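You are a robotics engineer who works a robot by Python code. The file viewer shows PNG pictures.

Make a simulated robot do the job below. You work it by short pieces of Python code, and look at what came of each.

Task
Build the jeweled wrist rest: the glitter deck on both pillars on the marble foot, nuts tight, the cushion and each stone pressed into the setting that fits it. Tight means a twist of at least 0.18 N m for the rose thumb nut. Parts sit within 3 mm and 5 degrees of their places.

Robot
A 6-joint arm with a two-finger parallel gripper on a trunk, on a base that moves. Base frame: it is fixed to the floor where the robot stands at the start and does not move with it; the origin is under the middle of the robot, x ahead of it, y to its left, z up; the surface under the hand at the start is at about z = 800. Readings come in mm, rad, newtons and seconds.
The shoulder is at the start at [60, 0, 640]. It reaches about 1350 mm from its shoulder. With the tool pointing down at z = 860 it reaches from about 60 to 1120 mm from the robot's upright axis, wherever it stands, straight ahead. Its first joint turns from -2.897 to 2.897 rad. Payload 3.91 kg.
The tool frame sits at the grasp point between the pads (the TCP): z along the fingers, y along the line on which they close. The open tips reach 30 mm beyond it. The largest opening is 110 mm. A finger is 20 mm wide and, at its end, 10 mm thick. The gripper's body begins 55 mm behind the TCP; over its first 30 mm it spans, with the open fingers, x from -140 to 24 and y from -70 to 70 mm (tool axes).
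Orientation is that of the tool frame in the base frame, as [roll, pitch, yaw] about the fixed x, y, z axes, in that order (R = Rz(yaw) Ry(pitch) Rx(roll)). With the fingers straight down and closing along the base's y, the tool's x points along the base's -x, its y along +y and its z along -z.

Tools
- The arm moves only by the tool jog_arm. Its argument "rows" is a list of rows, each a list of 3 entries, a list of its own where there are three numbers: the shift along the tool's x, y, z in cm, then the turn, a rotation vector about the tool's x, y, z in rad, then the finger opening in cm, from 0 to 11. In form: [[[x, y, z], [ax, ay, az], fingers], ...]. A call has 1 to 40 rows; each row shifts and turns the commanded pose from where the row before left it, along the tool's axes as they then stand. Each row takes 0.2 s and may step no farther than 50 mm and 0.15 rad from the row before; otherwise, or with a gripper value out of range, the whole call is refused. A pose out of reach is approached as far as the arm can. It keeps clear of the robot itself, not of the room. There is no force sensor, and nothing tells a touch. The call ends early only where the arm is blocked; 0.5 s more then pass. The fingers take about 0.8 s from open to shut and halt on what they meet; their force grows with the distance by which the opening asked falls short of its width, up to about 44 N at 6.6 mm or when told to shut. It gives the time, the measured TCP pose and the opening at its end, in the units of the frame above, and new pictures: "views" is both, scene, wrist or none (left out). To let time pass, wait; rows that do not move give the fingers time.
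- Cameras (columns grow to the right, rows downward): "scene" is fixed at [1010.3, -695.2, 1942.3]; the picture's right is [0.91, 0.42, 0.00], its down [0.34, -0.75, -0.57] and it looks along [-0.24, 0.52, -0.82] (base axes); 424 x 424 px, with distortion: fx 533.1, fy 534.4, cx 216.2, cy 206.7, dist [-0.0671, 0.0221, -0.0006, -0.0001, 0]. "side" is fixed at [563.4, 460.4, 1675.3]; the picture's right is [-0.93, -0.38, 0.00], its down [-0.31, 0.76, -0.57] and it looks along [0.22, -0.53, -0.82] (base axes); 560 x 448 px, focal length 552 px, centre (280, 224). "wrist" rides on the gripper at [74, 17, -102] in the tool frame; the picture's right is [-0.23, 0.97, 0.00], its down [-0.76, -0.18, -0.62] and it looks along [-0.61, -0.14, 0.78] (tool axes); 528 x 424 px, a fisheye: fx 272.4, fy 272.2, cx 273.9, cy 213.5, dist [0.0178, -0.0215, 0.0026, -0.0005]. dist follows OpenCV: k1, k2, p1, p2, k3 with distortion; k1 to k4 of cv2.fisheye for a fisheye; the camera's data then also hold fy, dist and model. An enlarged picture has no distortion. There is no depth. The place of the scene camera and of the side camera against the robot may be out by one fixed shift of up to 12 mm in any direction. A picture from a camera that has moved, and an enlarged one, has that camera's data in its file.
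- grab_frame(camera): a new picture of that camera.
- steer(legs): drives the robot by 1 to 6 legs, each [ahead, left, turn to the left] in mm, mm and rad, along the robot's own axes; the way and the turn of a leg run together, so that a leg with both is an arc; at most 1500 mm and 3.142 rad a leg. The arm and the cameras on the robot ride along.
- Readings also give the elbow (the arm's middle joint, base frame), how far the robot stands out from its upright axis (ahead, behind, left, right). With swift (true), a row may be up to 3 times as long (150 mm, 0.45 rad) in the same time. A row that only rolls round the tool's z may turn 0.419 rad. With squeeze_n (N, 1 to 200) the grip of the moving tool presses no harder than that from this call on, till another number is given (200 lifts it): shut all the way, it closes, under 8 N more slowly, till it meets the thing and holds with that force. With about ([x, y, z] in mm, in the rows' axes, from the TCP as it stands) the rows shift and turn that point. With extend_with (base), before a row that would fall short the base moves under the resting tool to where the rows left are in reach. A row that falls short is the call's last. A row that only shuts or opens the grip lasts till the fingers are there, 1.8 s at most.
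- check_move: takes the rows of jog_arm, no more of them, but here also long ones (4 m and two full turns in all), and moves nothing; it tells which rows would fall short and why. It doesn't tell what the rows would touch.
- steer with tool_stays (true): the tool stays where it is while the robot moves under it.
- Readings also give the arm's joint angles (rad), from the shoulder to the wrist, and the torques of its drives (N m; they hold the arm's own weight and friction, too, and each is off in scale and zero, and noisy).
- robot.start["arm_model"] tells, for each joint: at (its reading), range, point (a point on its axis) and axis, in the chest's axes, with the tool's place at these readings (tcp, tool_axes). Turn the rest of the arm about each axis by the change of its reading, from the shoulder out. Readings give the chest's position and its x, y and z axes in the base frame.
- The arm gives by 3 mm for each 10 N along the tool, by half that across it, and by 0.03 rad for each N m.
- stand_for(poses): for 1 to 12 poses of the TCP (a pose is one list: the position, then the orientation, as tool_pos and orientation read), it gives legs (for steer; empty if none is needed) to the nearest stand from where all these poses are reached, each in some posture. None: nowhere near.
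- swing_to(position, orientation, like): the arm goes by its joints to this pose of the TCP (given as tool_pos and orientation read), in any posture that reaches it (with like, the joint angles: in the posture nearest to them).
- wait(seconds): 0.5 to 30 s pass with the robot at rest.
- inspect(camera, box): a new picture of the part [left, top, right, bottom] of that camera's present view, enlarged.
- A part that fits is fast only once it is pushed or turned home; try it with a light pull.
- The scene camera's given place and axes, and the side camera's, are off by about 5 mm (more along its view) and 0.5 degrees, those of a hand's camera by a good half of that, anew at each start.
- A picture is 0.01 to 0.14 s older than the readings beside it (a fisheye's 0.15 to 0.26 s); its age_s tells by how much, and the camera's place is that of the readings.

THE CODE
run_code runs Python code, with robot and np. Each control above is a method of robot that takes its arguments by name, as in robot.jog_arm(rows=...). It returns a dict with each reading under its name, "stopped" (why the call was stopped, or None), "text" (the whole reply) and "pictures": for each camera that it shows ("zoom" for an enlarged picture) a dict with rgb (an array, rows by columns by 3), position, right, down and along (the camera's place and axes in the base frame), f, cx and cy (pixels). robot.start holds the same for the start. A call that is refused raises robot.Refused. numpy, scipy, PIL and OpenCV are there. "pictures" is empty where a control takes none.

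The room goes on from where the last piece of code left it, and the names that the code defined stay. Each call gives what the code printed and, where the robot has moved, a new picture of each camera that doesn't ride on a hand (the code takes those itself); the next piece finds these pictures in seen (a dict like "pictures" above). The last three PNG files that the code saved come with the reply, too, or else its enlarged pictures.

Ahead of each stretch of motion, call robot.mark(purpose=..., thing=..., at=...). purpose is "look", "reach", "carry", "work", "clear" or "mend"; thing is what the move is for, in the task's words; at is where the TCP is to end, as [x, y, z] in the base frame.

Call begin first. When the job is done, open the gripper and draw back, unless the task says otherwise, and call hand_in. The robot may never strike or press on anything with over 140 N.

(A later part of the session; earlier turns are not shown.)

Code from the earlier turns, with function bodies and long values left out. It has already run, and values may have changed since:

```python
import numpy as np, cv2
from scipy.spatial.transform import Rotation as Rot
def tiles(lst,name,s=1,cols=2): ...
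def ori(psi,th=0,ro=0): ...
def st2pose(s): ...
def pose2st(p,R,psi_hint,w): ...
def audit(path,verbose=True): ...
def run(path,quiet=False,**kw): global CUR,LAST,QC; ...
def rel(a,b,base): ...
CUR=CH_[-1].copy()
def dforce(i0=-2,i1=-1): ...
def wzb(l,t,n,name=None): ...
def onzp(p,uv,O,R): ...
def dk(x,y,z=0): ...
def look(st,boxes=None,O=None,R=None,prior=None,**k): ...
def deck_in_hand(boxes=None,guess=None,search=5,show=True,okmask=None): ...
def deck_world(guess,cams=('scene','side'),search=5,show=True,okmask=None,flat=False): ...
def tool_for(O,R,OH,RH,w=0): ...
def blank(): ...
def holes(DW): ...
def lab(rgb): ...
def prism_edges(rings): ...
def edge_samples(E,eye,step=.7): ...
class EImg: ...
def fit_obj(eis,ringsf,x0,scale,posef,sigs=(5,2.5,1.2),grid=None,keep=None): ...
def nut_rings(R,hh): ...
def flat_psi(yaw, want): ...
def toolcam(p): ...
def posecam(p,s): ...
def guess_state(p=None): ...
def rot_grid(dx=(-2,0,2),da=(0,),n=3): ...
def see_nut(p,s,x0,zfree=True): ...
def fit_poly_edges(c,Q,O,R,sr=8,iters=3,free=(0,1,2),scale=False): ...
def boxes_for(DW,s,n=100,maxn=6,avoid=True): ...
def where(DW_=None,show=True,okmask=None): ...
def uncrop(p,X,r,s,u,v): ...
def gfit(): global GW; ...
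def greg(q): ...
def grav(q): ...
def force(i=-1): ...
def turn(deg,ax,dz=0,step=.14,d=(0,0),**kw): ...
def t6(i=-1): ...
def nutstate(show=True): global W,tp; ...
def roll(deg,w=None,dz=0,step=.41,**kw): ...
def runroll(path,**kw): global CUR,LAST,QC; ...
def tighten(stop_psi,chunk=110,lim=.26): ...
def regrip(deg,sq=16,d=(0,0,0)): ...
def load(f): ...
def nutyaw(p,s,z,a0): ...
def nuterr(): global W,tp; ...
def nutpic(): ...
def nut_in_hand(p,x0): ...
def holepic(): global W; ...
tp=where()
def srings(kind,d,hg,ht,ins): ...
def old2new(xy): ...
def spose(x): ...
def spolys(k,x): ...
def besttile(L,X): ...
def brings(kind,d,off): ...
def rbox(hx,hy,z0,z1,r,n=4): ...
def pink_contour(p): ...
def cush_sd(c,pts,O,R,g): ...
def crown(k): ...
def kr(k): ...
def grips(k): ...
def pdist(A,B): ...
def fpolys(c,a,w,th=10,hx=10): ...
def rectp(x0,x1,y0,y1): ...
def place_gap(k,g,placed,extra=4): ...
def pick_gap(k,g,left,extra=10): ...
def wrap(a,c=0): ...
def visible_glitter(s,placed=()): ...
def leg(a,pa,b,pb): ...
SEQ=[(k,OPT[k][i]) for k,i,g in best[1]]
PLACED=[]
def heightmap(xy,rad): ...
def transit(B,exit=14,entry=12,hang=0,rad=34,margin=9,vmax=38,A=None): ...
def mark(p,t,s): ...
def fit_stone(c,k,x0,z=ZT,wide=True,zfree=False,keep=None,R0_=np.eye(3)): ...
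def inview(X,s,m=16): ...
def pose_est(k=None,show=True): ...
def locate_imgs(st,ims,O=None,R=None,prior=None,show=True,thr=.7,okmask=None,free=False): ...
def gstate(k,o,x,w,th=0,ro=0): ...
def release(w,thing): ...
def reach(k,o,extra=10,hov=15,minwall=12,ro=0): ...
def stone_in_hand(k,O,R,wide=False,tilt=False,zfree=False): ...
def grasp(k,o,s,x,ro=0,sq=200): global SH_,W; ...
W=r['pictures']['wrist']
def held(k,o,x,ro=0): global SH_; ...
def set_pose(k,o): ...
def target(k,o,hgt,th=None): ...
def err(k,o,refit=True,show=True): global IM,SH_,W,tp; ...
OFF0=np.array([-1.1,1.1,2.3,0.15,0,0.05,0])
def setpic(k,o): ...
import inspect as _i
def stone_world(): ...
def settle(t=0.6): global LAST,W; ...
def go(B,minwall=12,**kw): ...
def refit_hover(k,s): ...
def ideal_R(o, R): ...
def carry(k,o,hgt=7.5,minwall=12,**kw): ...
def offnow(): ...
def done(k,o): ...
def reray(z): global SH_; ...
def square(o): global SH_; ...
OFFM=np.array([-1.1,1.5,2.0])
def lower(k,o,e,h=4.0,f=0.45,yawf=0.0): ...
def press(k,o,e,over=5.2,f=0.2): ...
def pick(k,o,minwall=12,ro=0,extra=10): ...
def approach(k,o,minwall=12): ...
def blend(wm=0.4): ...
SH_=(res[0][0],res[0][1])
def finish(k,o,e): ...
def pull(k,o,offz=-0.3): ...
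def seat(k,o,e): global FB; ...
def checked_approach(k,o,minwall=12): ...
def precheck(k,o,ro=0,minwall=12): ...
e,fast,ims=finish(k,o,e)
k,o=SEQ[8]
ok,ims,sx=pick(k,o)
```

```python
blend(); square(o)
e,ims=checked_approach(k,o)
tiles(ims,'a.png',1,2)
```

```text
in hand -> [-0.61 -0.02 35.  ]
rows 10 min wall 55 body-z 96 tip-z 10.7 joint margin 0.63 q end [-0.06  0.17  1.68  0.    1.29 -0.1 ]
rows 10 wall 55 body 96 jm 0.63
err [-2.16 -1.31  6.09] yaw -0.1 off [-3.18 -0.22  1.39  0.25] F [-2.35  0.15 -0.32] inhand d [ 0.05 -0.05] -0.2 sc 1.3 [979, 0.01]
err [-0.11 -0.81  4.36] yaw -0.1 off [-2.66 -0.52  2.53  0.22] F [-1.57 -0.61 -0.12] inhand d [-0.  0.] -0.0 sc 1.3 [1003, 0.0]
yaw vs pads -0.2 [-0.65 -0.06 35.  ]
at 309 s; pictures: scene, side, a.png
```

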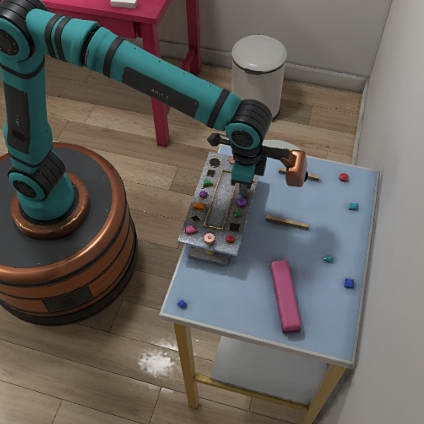

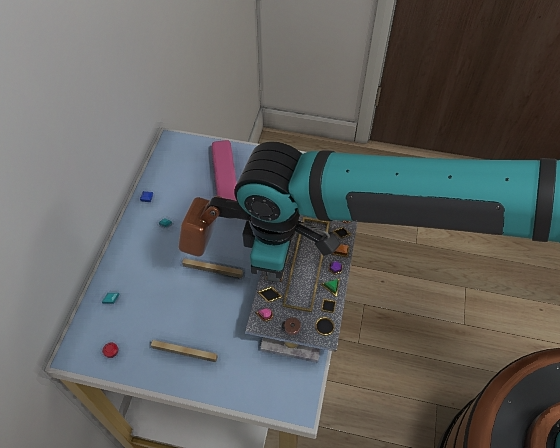

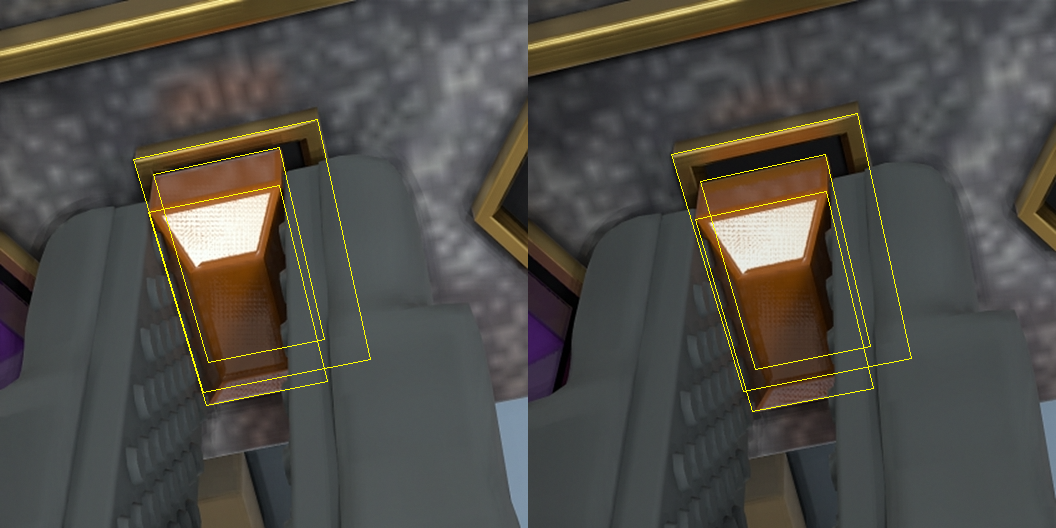

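```python
e,fast,ims=finish(k,o,e)
tiles(ims,'a.png',1,3)
```

```text
err [0.49 0.68 1.18] yaw -0.1 off [-1.78  0.68  1.58  0.19] F [-1.98  0.38  0.68] inhand d [0. 0.] 0.0 sc 0.0 [967, 0.0]
err [ 0.22 -0.08  0.24] yaw -0.1 off [-1.83  0.76  7.73  0.19] F [ 3.    1.16 13.83] inhand d [0. 0.] 0.0 sc 0.0 [953, 0.0]
err [ 0.22 -0.08  0.25] yaw -0.1 off [-1.68  0.73 -0.3   0.19] F [-1.95 -1.11 -2.9 ] inhand d [0. 0.] 0.0 sc 0.0 [960, 0.0]
PULL dxy [-0.1   0.04] moved [0. 0. 0.] dF [ 0.03 -1.49 -3.4 ] t6 -0.01 -> FAST
at 311 s; pictures: scene, side, a.png
```

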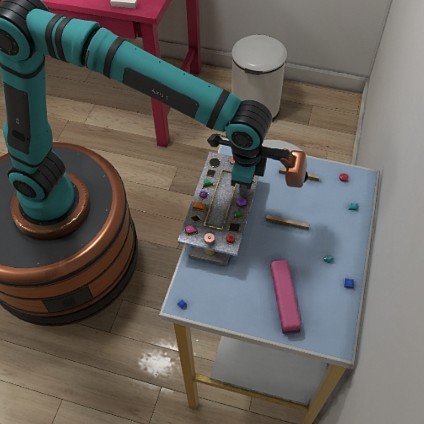

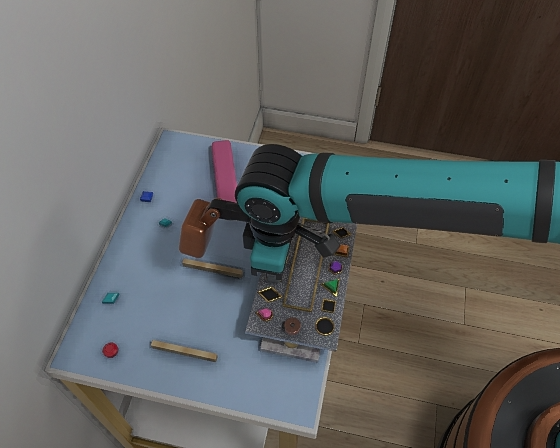

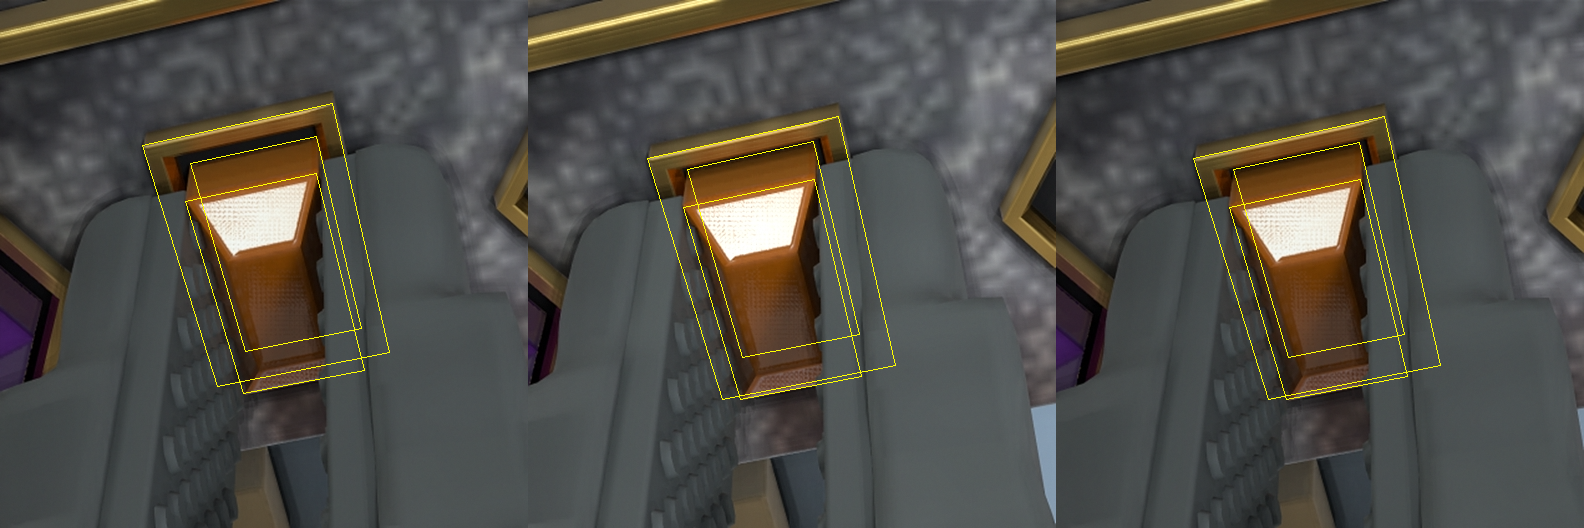

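```python
precheck(*SEQ[9])
done(k,o)
k,o=SEQ[9]
ok,ims,sx=pick(k,o)
tiles(ims+[W['rgb']],'a.png',1,3)
```

```text
rows 14 min wall 22 body-z 102 tip-z 17.5 joint margin 0.59 q end [-0.26  0.61  1.13  0.    1.4   1.38]
rows 14 wall 22 body 102 jm 0.59
pose by stones [('rndL', np.float64(1.1))] [-0.77  4.42  2.95  0.19 -0.04 -0.12] dz -0.10 sdz 0.85 res 0.7
rndL seen-known [-0.02 -0.02] yaw 0.0 score 1.19 dz by size 1.48
pose by stones [] [-2.33  3.01  1.85  0.16 -0.08 -0.06] dz 0.00 sdz 0.90 res 0.0
gripped w 22.8 tip height 4.2 F [-0.78 -0.99  0.49] in hand [-0.12  0.03 34.17] yaw shift 0.1 score 0.99 dz by size -0.00 tilt -2.2
yaw vs pads 0.1 width 22.8 expected 23.0
at 317 s; pictures: scene, side, a.png
```

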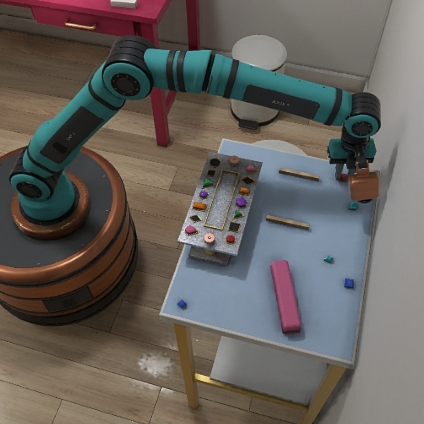

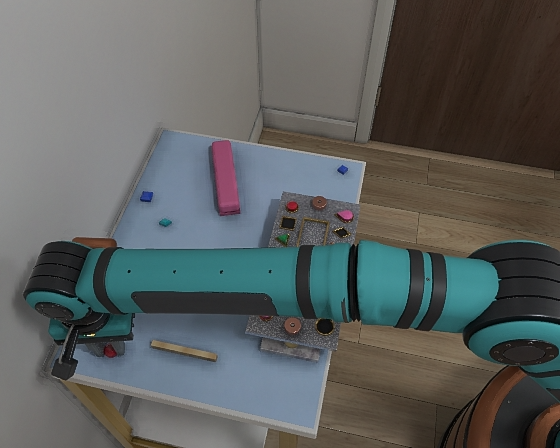

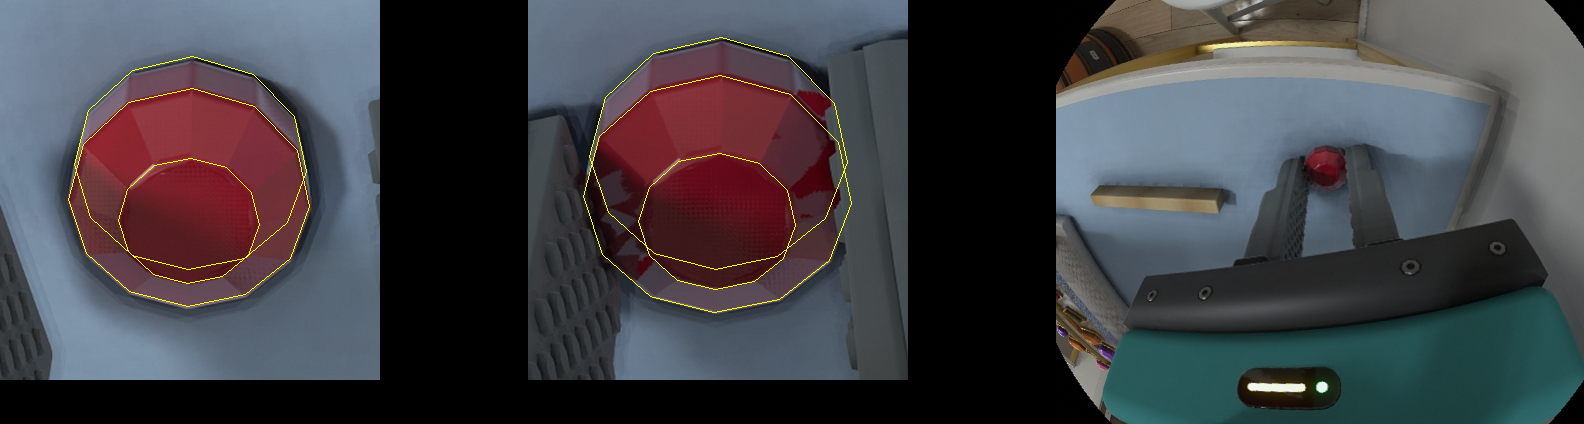

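```python
blend(0.5); square(o)
e,ims=checked_approach(k,o)
tiles(ims,'a.png',1,2)
```

```text
in hand -> [-0.3  -0.01 34.49]
rows 13 min wall 23 body-z 95 tip-z 10.4 joint margin 0.61 q end [-0.17  0.01  1.88  0.    1.26  1.31]
rows 13 wall 23 body 95 jm 0.61
err [-0.29 -1.22  5.61] yaw -0.7 off [-1.33  0.02  0.91  0.27] F [-1.28 -0.29 -0.84] inhand d [-0.06 -0.13] -0.8 sc 1.0 [370, 0.02]
err [-0.68 -0.33  4.46] yaw -0.4 off [-1.99  0.1   2.29 -0.05] F [-0.59 -0.58 -0.17] inhand d [0.01 0.02] 0.2 sc 1.0 [357, 0.03]
yaw vs pads -0.6 [-0.39 -0.08 34.49]
at 322 s; pictures: scene, side, a.png
```

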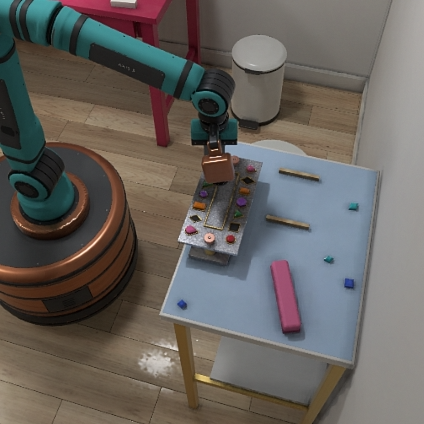

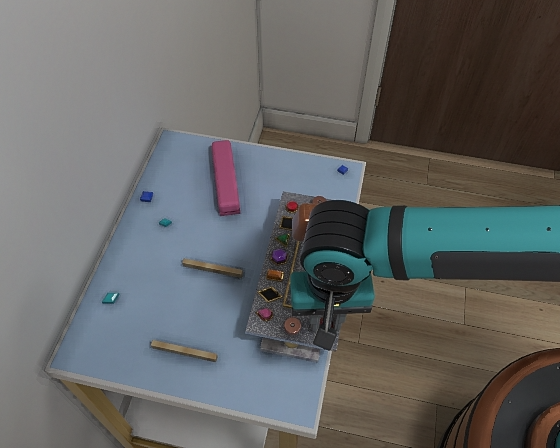

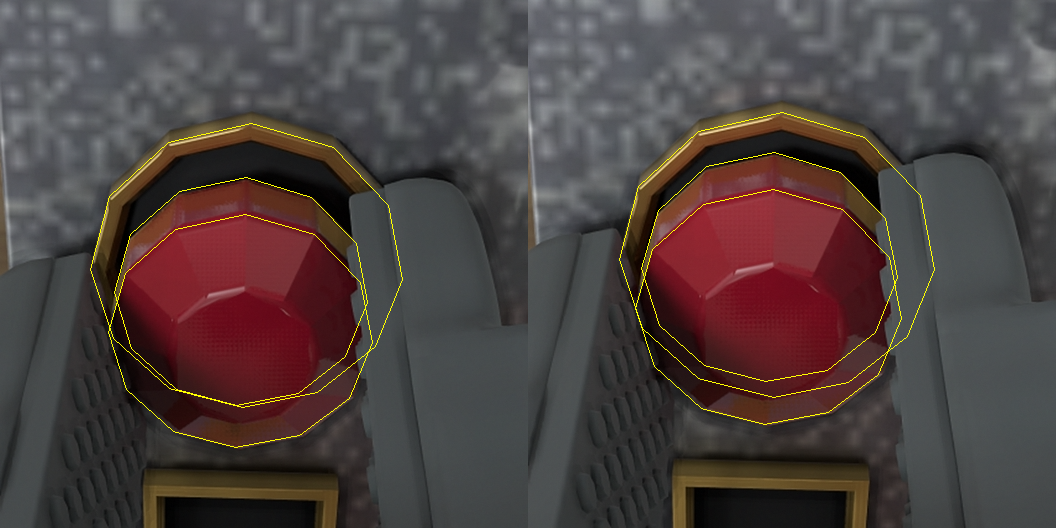

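```python
def finish(k,o,e):
    ims=[]
    if np.hypot(*e[:2])>1.05:
        e=lower(k,o,e,h=2.0,f=0.3,yawf=0.4); ims.append(setpic(k,o))
        if np.hypot(*e[:2])>1.2: return e,False,ims
    e,fast,i2=seat(k,o,e)
    return e,fast,ims+i2
e,fast,ims=finish(k,o,e)
tiles(ims,'a.png',1,3)
```

```text
err [-0.13 -0.12  0.36] yaw -0.4 off [-2.44  0.13  8.21 -0.07] F [10.9  -1.61 14.81] inhand d [0. 0.] 0.0 sc 0.0 [333, 0.02]
err [-0.11 -0.13  0.37] yaw -0.4 off [-2.89  0.38 -0.3  -0.06] F [ 0.9  -3.8  -3.61] inhand d [0. 0.] 0.0 sc 0.0 [346, 0.03]
PULL dxy [ 0.48 -0.21] moved [ 0.02 -0.01  0.  ] dF [ 1.49 -3.23 -3.44] t6 0.06 -> FAST
at 323 s; pictures: scene, side, a.png
```

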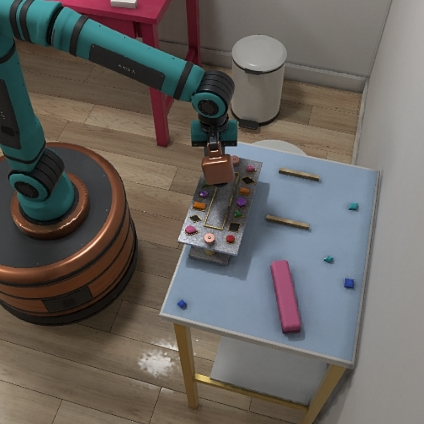

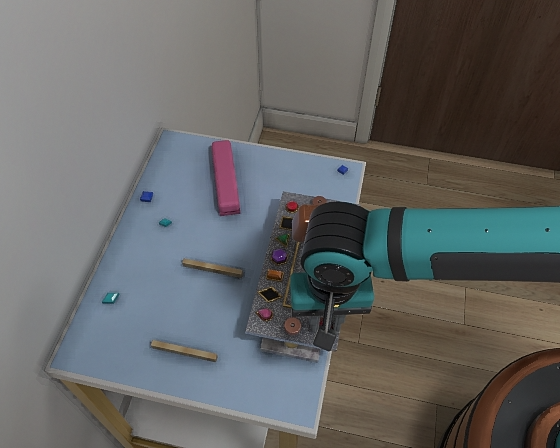

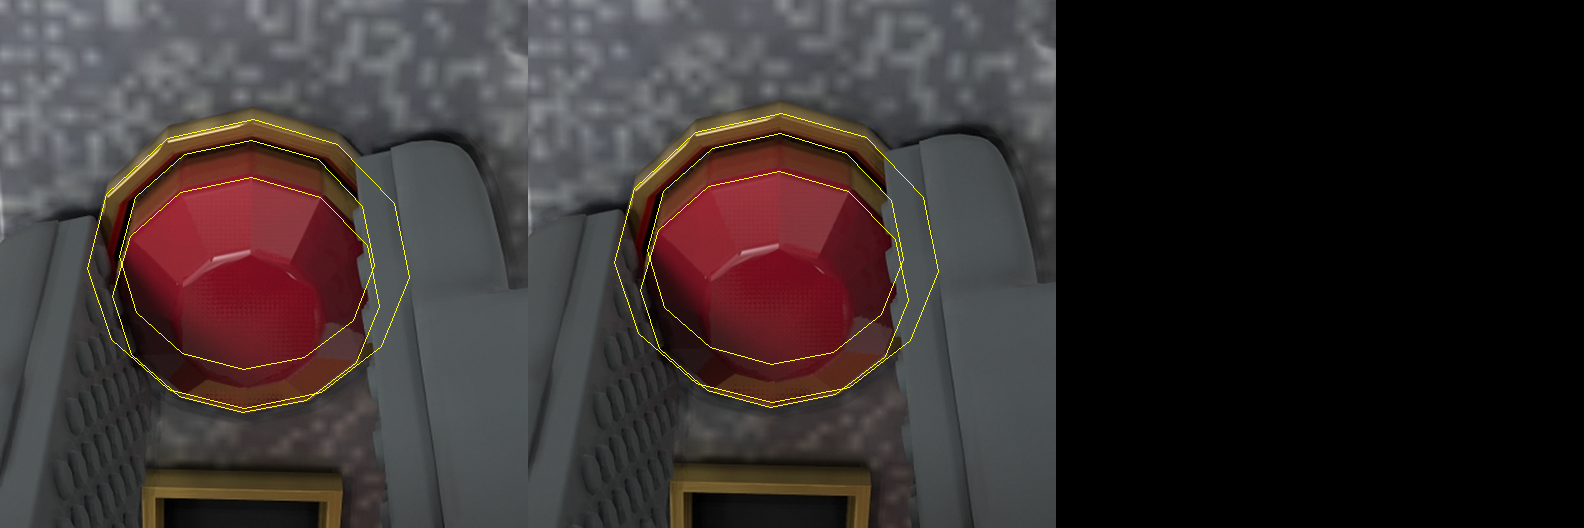

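```python
precheck(*SEQ[10],ro=-5.5,minwall=8)
done(k,o)
k,o=SEQ[10]
TIPH=5.2
ok,ims,sx=pick(k,o,ro=-5.5,minwall=8,extra=8)
TIPH=4.8
tiles(ims+[W['rgb']],'a.png',1,3)
```

```text
rows 14 min wall 10 body-z 97 tip-z 15.2 joint margin 0.68 q end [-0.17  0.63  1.1  -0.02  1.32  1.74]
rows 14 wall 10 body 97 jm 0.68
pose by stones [('rhoL', np.float64(1.2))] [-1.78  2.75  3.05  0.14 -0.04 -0.09] dz 0.04 sdz 0.85 res 0.2
rhoL seen-known [-0.01  0.  ] yaw -0.2 score 1.16 dz by size -0.12
pose by stones [] [-2.72  3.06  3.41  0.23 -0.04 -0.08] dz 0.00 sdz 0.90 res 0.0
gripped w 17.1 tip height 6.1 F [-0.53 -0.28  0.01] in hand [-1.51  0.05 36.18] yaw shift 1.8 score 0.88 dz by size -0.37 tilt -1.9
yaw vs pads 1.7 width 17.1 expected 17.0
at 329 s; pictures: scene, side, a.png
```

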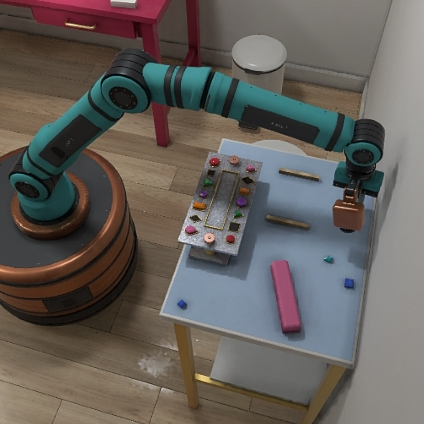

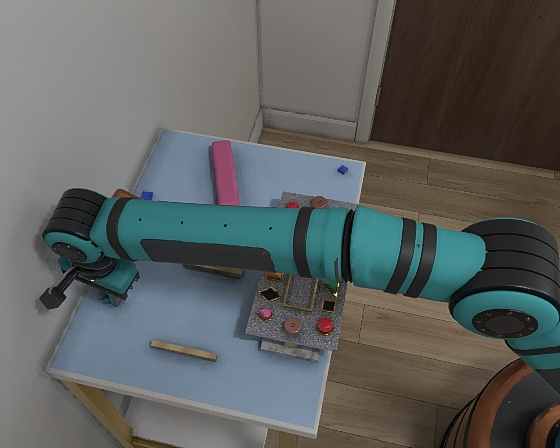

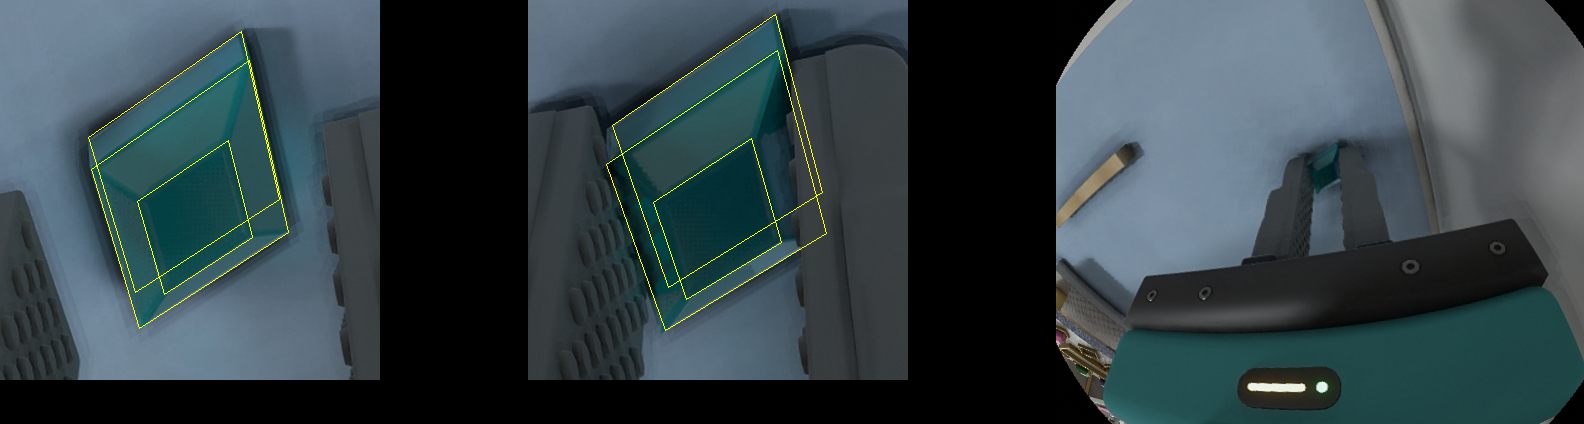

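```python
R0=ideal_R(o,SH_[1])[0]; O0=SH_[0].copy()
print(R0)
res=[]
for rr in (-5.5,-2.7,0,2.7,5.5):
    Rr=Rot.from_rotvec([np.radians(rr),0,0]).as_matrix()
    M=O0-[0,0,6]; Oi=M+Rr@np.array([0,0,6.])
    r=stone_in_hand(k,Oi,Rr@R0); res.append(r)
    print(rr,r[0],'dyaw %.1f sc %.3f'%(np.degrees(r[2][2]),r[3]))
tiles([res[i][4] for i in (0,2,4)],'a.png',1.4,3)
```

```text
[[ 0.82  0.57 -0.  ]
 [ 0.57 -0.82 -0.  ]
 [-0.   -0.   -1.  ]]
-5.5 [-1.48  0.63 36.16] dyaw 3.9 sc 0.876
-2.7 [-1.49  0.41 36.17] dyaw 2.9 sc 0.906
0 [-1.55  0.06 36.18] dyaw 1.8 sc 0.875
2.7 [-1.5  -0.09 36.18] dyaw 0.5 sc 1.132
5.5 [-1.66 -0.61 36.15] dyaw -0.8 sc 1.035
at 329 s; pictures: a.png
```

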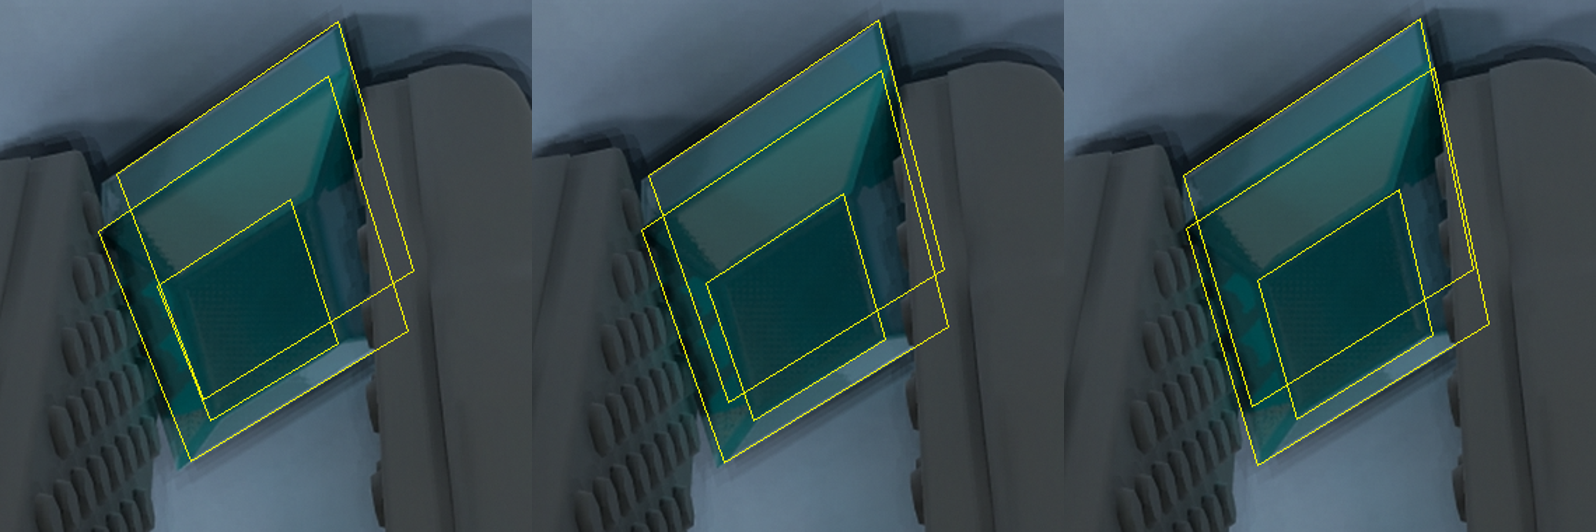

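```python
def rollscan(k,o,rolls=(-1.5,0,1.5,3,4.5,6)):
    global SH_
    R=SH_[1]; z=R[:,2]; # remove tilt
    ax=np.cross(z,[0,0,-1.]); R=Rot.from_rotvec(ax).as_matrix()@R
    R0=ideal_R(o,R)[0]; M=SH_[0]+6*SH_[1][:,2]; res=[]
    for rr in rolls:
        Rr=Rot.from_rotvec([np.radians(rr),0,0]).as_matrix()
        r=stone_in_hand(k,M+Rr@np.array([0,0,6.]),Rr@R0); res.append(r)
        print(rr,r[0],'dyaw %.1f sc %.3f'%(np.degrees(r[2][2]),r[3]))
    return res
SH_=(res[3][0],res[3][1]); reray(35.5)
T=target(k,o,7.5)-OFF0; T[6]=0; print(T)
A_=audit(transit(T,hang=6,exit=16,entry=12)[0])
assert A_[:,0].min()>8
e=carry(k,o,hgt=7.5,minwall=8)
res=rollscan(k,o)
tiles([setpic(k,o)]+[res[i][4] for i in (1,3)],'a.png',1.2,3)
```

```text
in hand -> [-1.12 -0.01 35.5 ]
[ 736.99   79.99  903.42 -136.42    0.     -0.05    0.  ]
rows 12 min wall 10 body-z 89 tip-z 8.8 joint margin 0.50 q end [-0.12  0.17  1.69 -0.    1.29  2.5 ]
rows 12 wall 10 body 89 jm 0.50
err [-1.66 -0.96  6.98] yaw -0.5 off [-2.64  0.14  1.77  0.31] F [ 1.07 -0.05  0.01] inhand d [-0.22  0.14] -0.7 sc 1.2 [216, 0.01]
-1.5 [-0.98  0.75 35.48] dyaw 1.8 sc 0.820
0 [-1.1   0.42 35.5 ] dyaw 1.4 sc 0.941
1.5 [-1.19 -0.03 35.5 ] dyaw 0.4 sc 0.993
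3 [-1.23 -0.28 35.49] dyaw -0.2 sc 1.201
4.5 [-1.24 -0.38 35.48] dyaw -0.5 sc 1.143
6 [-1.28 -0.56 35.47] dyaw -0.9 sc 1.136
at 333 s; pictures: scene, side, a.png
```

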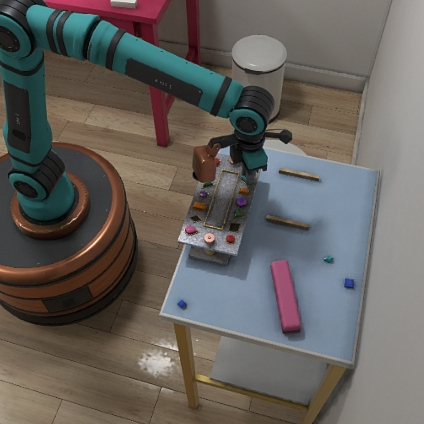

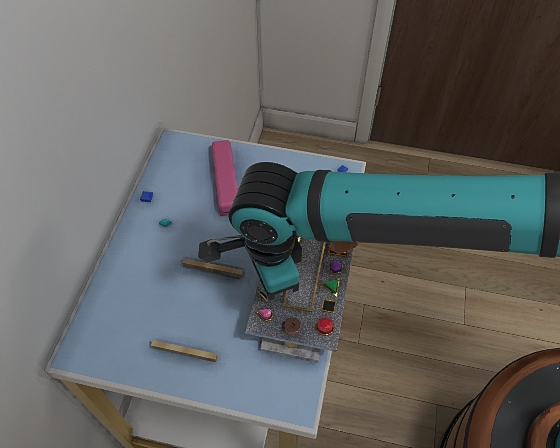

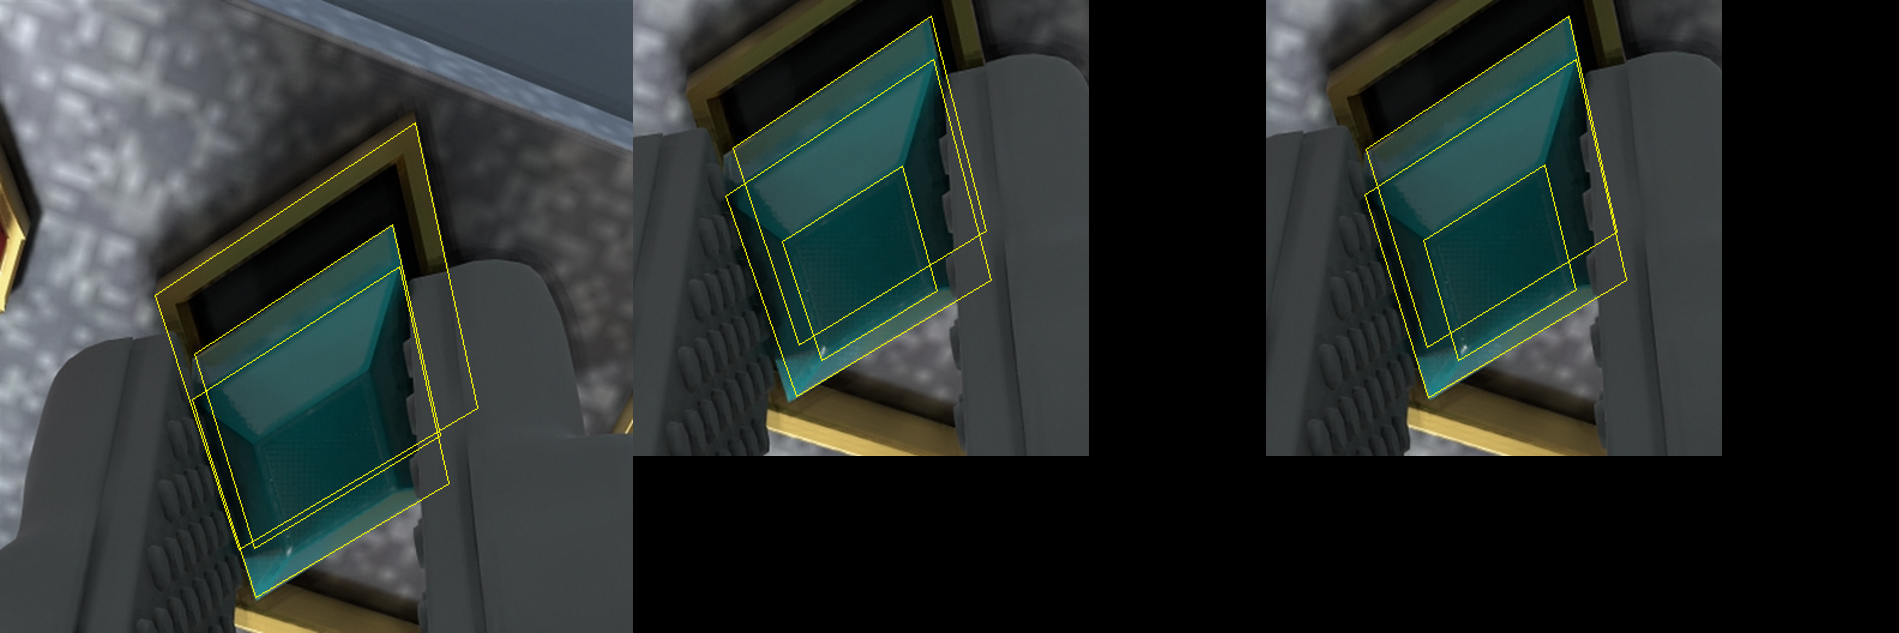

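```python
SH_=(res[3][0],res[3][1])
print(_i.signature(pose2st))
def target_full(k,o,h):
    Os,Rs=set_pose(k,o); Rt=Rs@SH_[1].T; p=Os+[0,0,h]-Rt@SH_[0]
    s=np.array(pose2st(p,Rt,0,CUR)) if len(_i.signature(pose2st).parameters)>=4 else None
    return p,Rt
p_,Rt=target_full(k,o,3.8) if False else (None,None)
Os,Rs=set_pose(k,o); Rt=Rs@SH_[1].T; p_=Os+[0,0,3.8]-Rt@SH_[0]
from scipy.optimize import least_squares as _ls
ang=_ls(lambda a:Rot.from_matrix(ori(*a).T@Rt).as_rotvec(),tp[3:6]).x
print(p_,ang,tp,CUR)
offp=0.7*offnow()+0.3*OFFM
B=CUR.copy(); B[:3]=p_-offp; B[3:6]=ang-(tp[3:6]-CUR[3:6])*np.array([0.6,0,0]); print(B-CUR)
assert np.abs(B-CUR).max()<6
run(np.array([CUR+(B-CUR)*np.array([0.7,0.7,0.4,0.7,0.7,0.7,1]),B]),quiet=True)
e=err(k,o); print('stone tilt',np.degrees(Rot.from_matrix(Rs.T@st2pose(tp)[1]@SH_[1]).as_rotvec()))
tiles([setpic(k,o)],'a.png',1.2,3)
```

```text
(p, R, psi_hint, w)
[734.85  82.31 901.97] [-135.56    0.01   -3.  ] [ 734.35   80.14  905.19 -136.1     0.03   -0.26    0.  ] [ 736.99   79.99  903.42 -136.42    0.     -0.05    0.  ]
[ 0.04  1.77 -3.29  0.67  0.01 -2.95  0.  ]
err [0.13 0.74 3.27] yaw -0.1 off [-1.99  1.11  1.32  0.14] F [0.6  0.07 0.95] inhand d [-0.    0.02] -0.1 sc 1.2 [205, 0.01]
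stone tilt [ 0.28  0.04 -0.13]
at 334 s; pictures: scene, side, a.png
```

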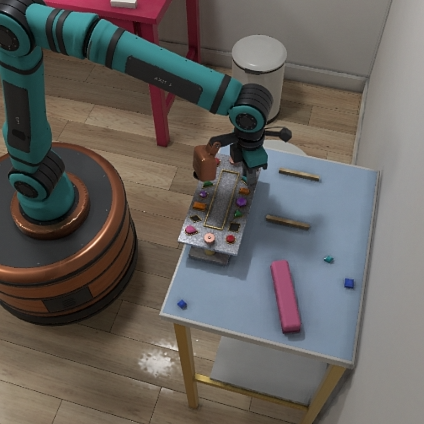

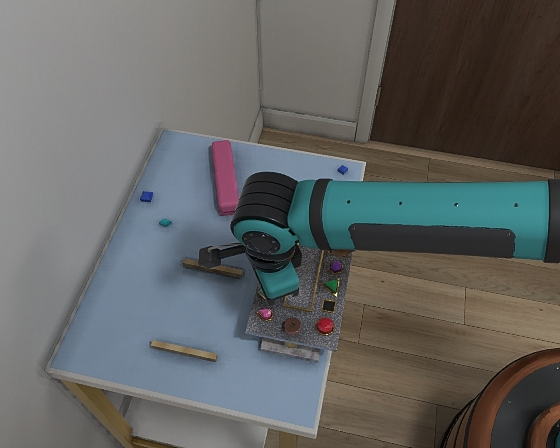

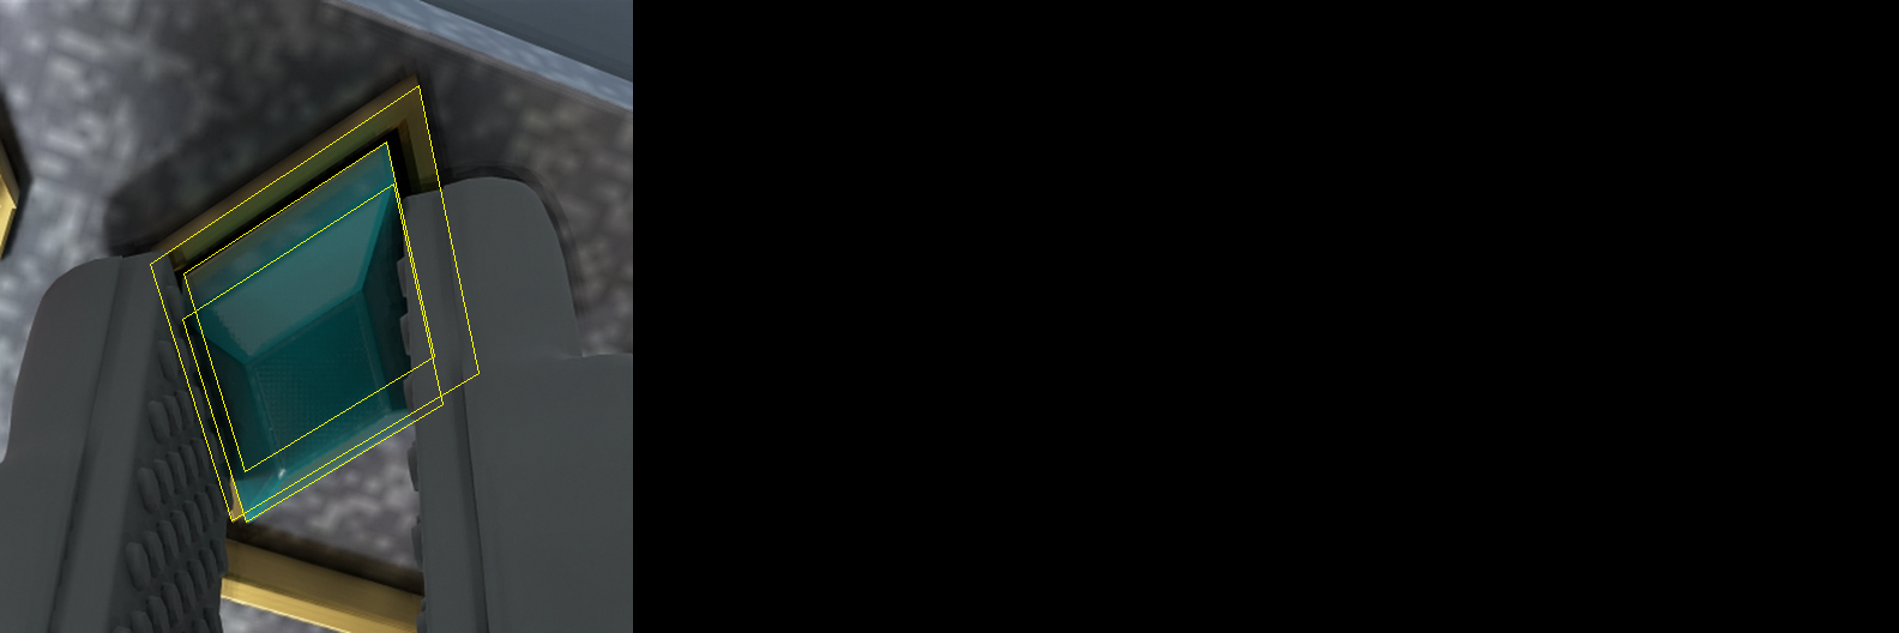

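```python
e,fast,ims=finish(k,o,e)
tiles(ims,'a.png',1,3)
```

```text
err [-0.19 -0.09  0.26] yaw -0.1 off [-2.46  1.31  7.6   0.17] F [ 3.45 -2.76 13.58] inhand d [0. 0.] 0.0 sc 0.0 [202, 0.01]
err [-0.18 -0.08  0.25] yaw -0.1 off [-2.1   1.72 -0.31  0.2 ] F [-1.02 -0.04 -1.46] inhand d [0. 0.] 0.0 sc 0.0 [204, 0.01]
PULL dxy [-0.3  -0.35] moved [ 0.    0.01 -0.  ] dF [-1.62 -0.11 -1.96] t6 -0.06 -> FAST
at 335 s; pictures: scene, side, a.png
```

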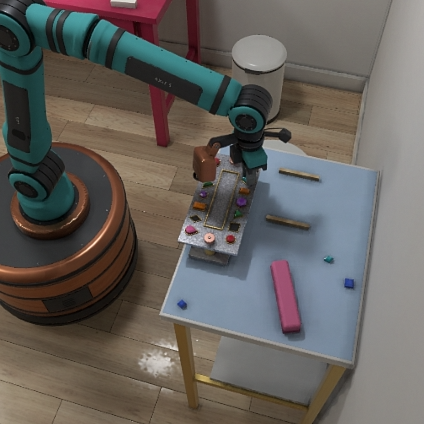

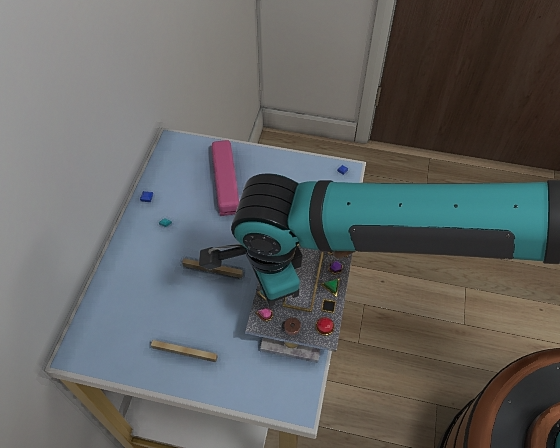

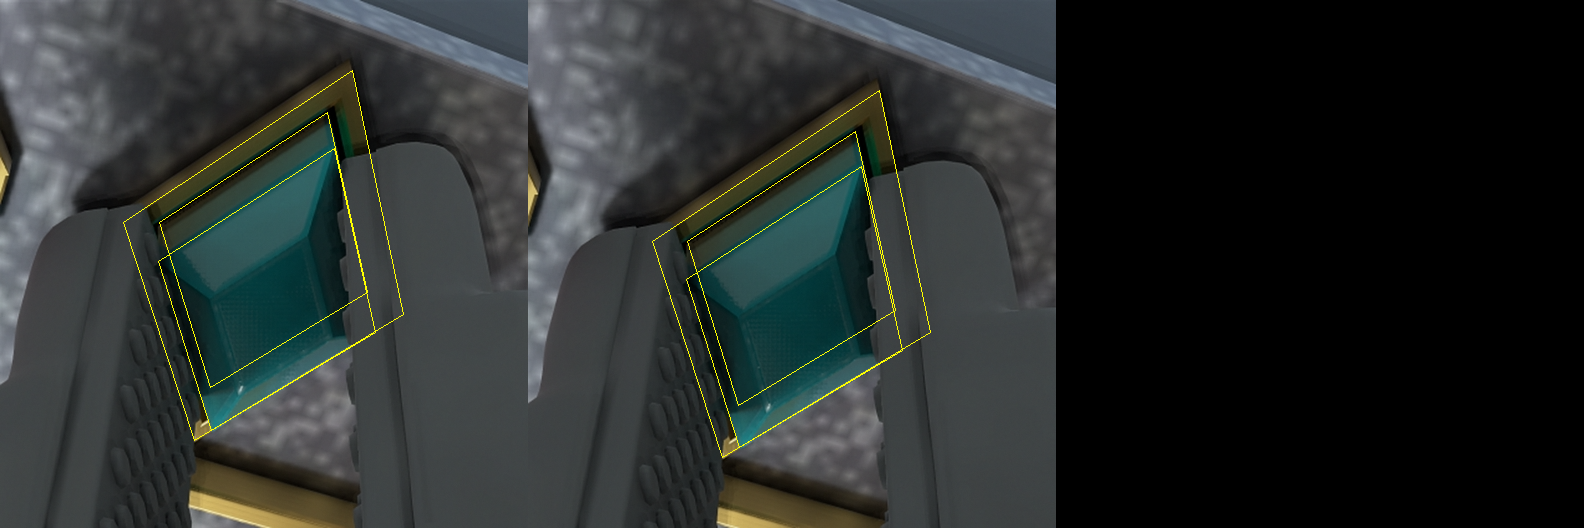

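```python
precheck(*SEQ[11])
done(k,o)
k,o=SEQ[11]
ok,ims,sx=pick(k,o)
tiles(ims+[W['rgb']],'a.png',1,3)
```

```text
rows 11 min wall 15 body-z 102 tip-z 17.5 joint margin 0.49 q end [ 0.02  0.63  1.1  -0.    1.41  2.  ]
rows 11 wall 15 body 102 jm 0.49
pose by stones [('rhoS', np.float64(1.3)), ('sqL', np.float64(1.0))] [-1.    1.75  3.89  0.16  0.05 -0.06] dz -0.17 sdz 0.47 res 0.4
rhoS seen-known [0.01 0.06] yaw -0.1 score 1.22 dz by size 0.20
pose by stones [('sqL', np.float64(1.0))] [-0.51  2.27  3.3   0.15  0.03 -0.04] dz -0.09 sdz 0.80 res 0.2
gripped w 12.5 tip height 5.2 F [0.19 0.16 0.15] in hand [-1.08 -0.1  35.16] yaw shift -0.1 score 0.96 dz by size -1.32 tilt -2.9
yaw vs pads -0.1 width 12.5 expected 12.6
at 341 s; pictures: scene, side, a.png
```

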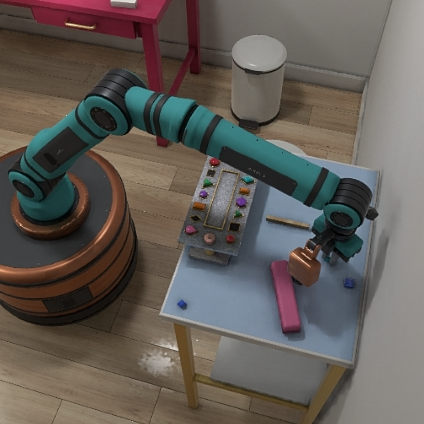

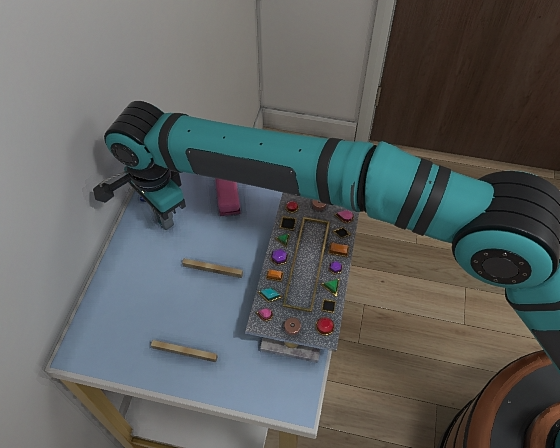

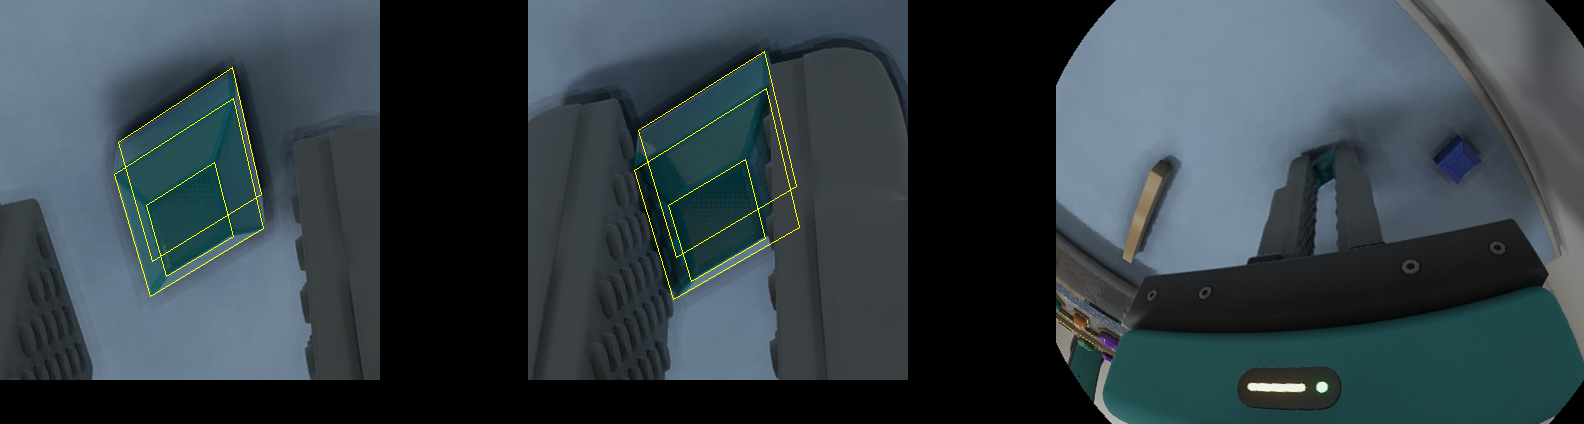

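```python
print('place gap',o['pg'],o['g2'],place_gap(k,o['g2'],PLACED))
blend(0.6); square(o)
e,ims=checked_approach(k,o)
tiles(ims,'a.png',1,2)
```

```text
place gap 32.746069307356606 (np.float64(304.53180290099317), np.float64(13.582354070224783), array([0., 0.])) 5.431833399737144
in hand -> [-0.99 -0.08 35.01]
rows 13 min wall 15 body-z 94 tip-z 9.5 joint margin 0.59 q end [ 0.13  0.05  1.83 -0.    1.26  2.24]
rows 13 wall 15 body 94 jm 0.59
err [-2.04 -0.84  4.81] yaw -0.3 off [-3.13  0.26  0.11  0.17] F [ 0.49 -0.15  0.06] inhand d [-0.02  0.04] -0.3 sc 0.8 [735, 0.01]
err [ 0.27 -1.46  3.9 ] yaw -0.1 off [-2.37 -0.75  1.18  0.01] F [-0.4  -0.56 -0.07] inhand d [ 0.12 -0.09] 0.2 sc 0.8 [697, 0.01]
yaw vs pads -0.1 [-0.94  0.01 35.01]
at 346 s; pictures: scene, side, a.png
```

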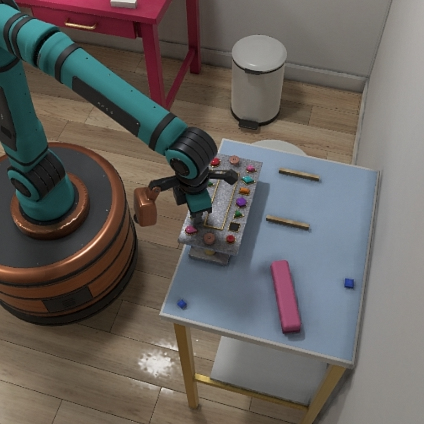

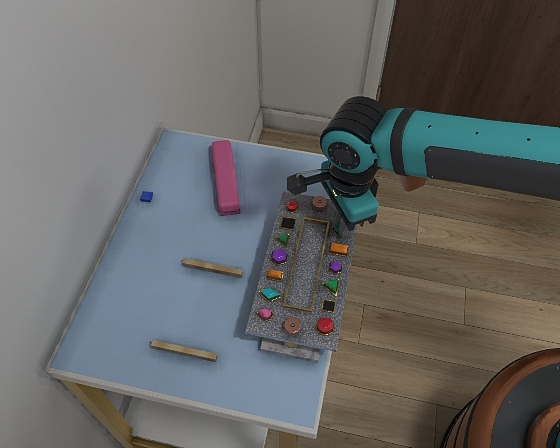

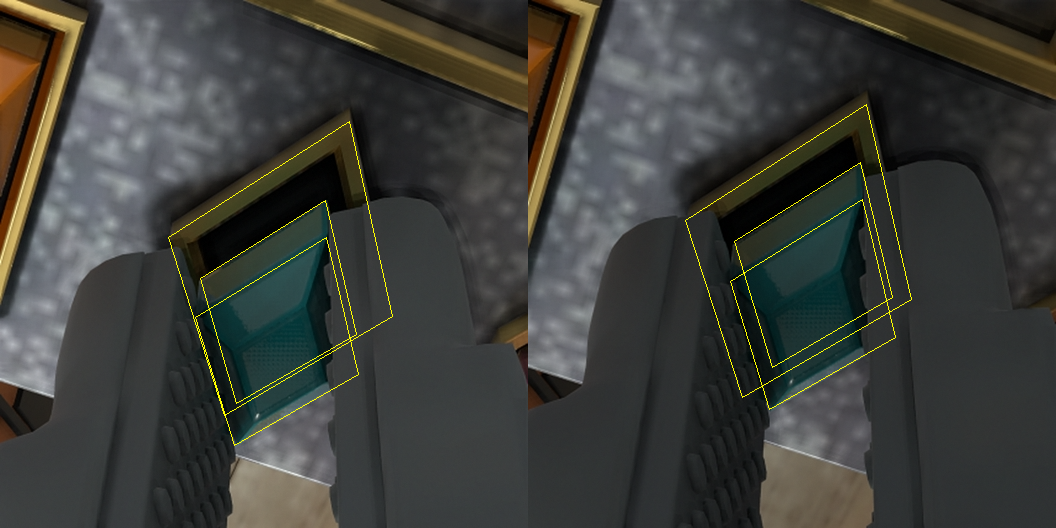

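```python
OFFM=np.array([-1.8,0.8,2.0])
e,fast,ims=finish(k,o,e)
tiles(ims,'a.png',1,3)
```

```text
err [0.91 0.14 2.46] yaw -0.1 off [-1.26 -0.13  1.89 -0.03] F [ 0.18 -0.02  0.13] inhand d [0. 0.] 0.0 sc 0.0 [729, 0.01]
err [-0.14 -0.21 -0.05] yaw -0.1 off [-1.91 -0.18  7.59 -0.02] F [ 6.67 -2.53 14.88] inhand d [0. 0.] 0.0 sc 0.0 [676, 0.01]
err [-0.14 -0.21 -0.05] yaw -0.1 off [-1.77  0.06 -0.3  -0.03] F [-3.14 -1.98 -2.9 ] inhand d [0. 0.] 0.0 sc 0.0 [674, 0.01]
PULL dxy [-0.01 -0.17] moved [0. 0. 0.] dF [-3.32 -1.96 -3.02] t6 0.02 -> FAST
at 348 s; pictures: scene, side, a.png
```

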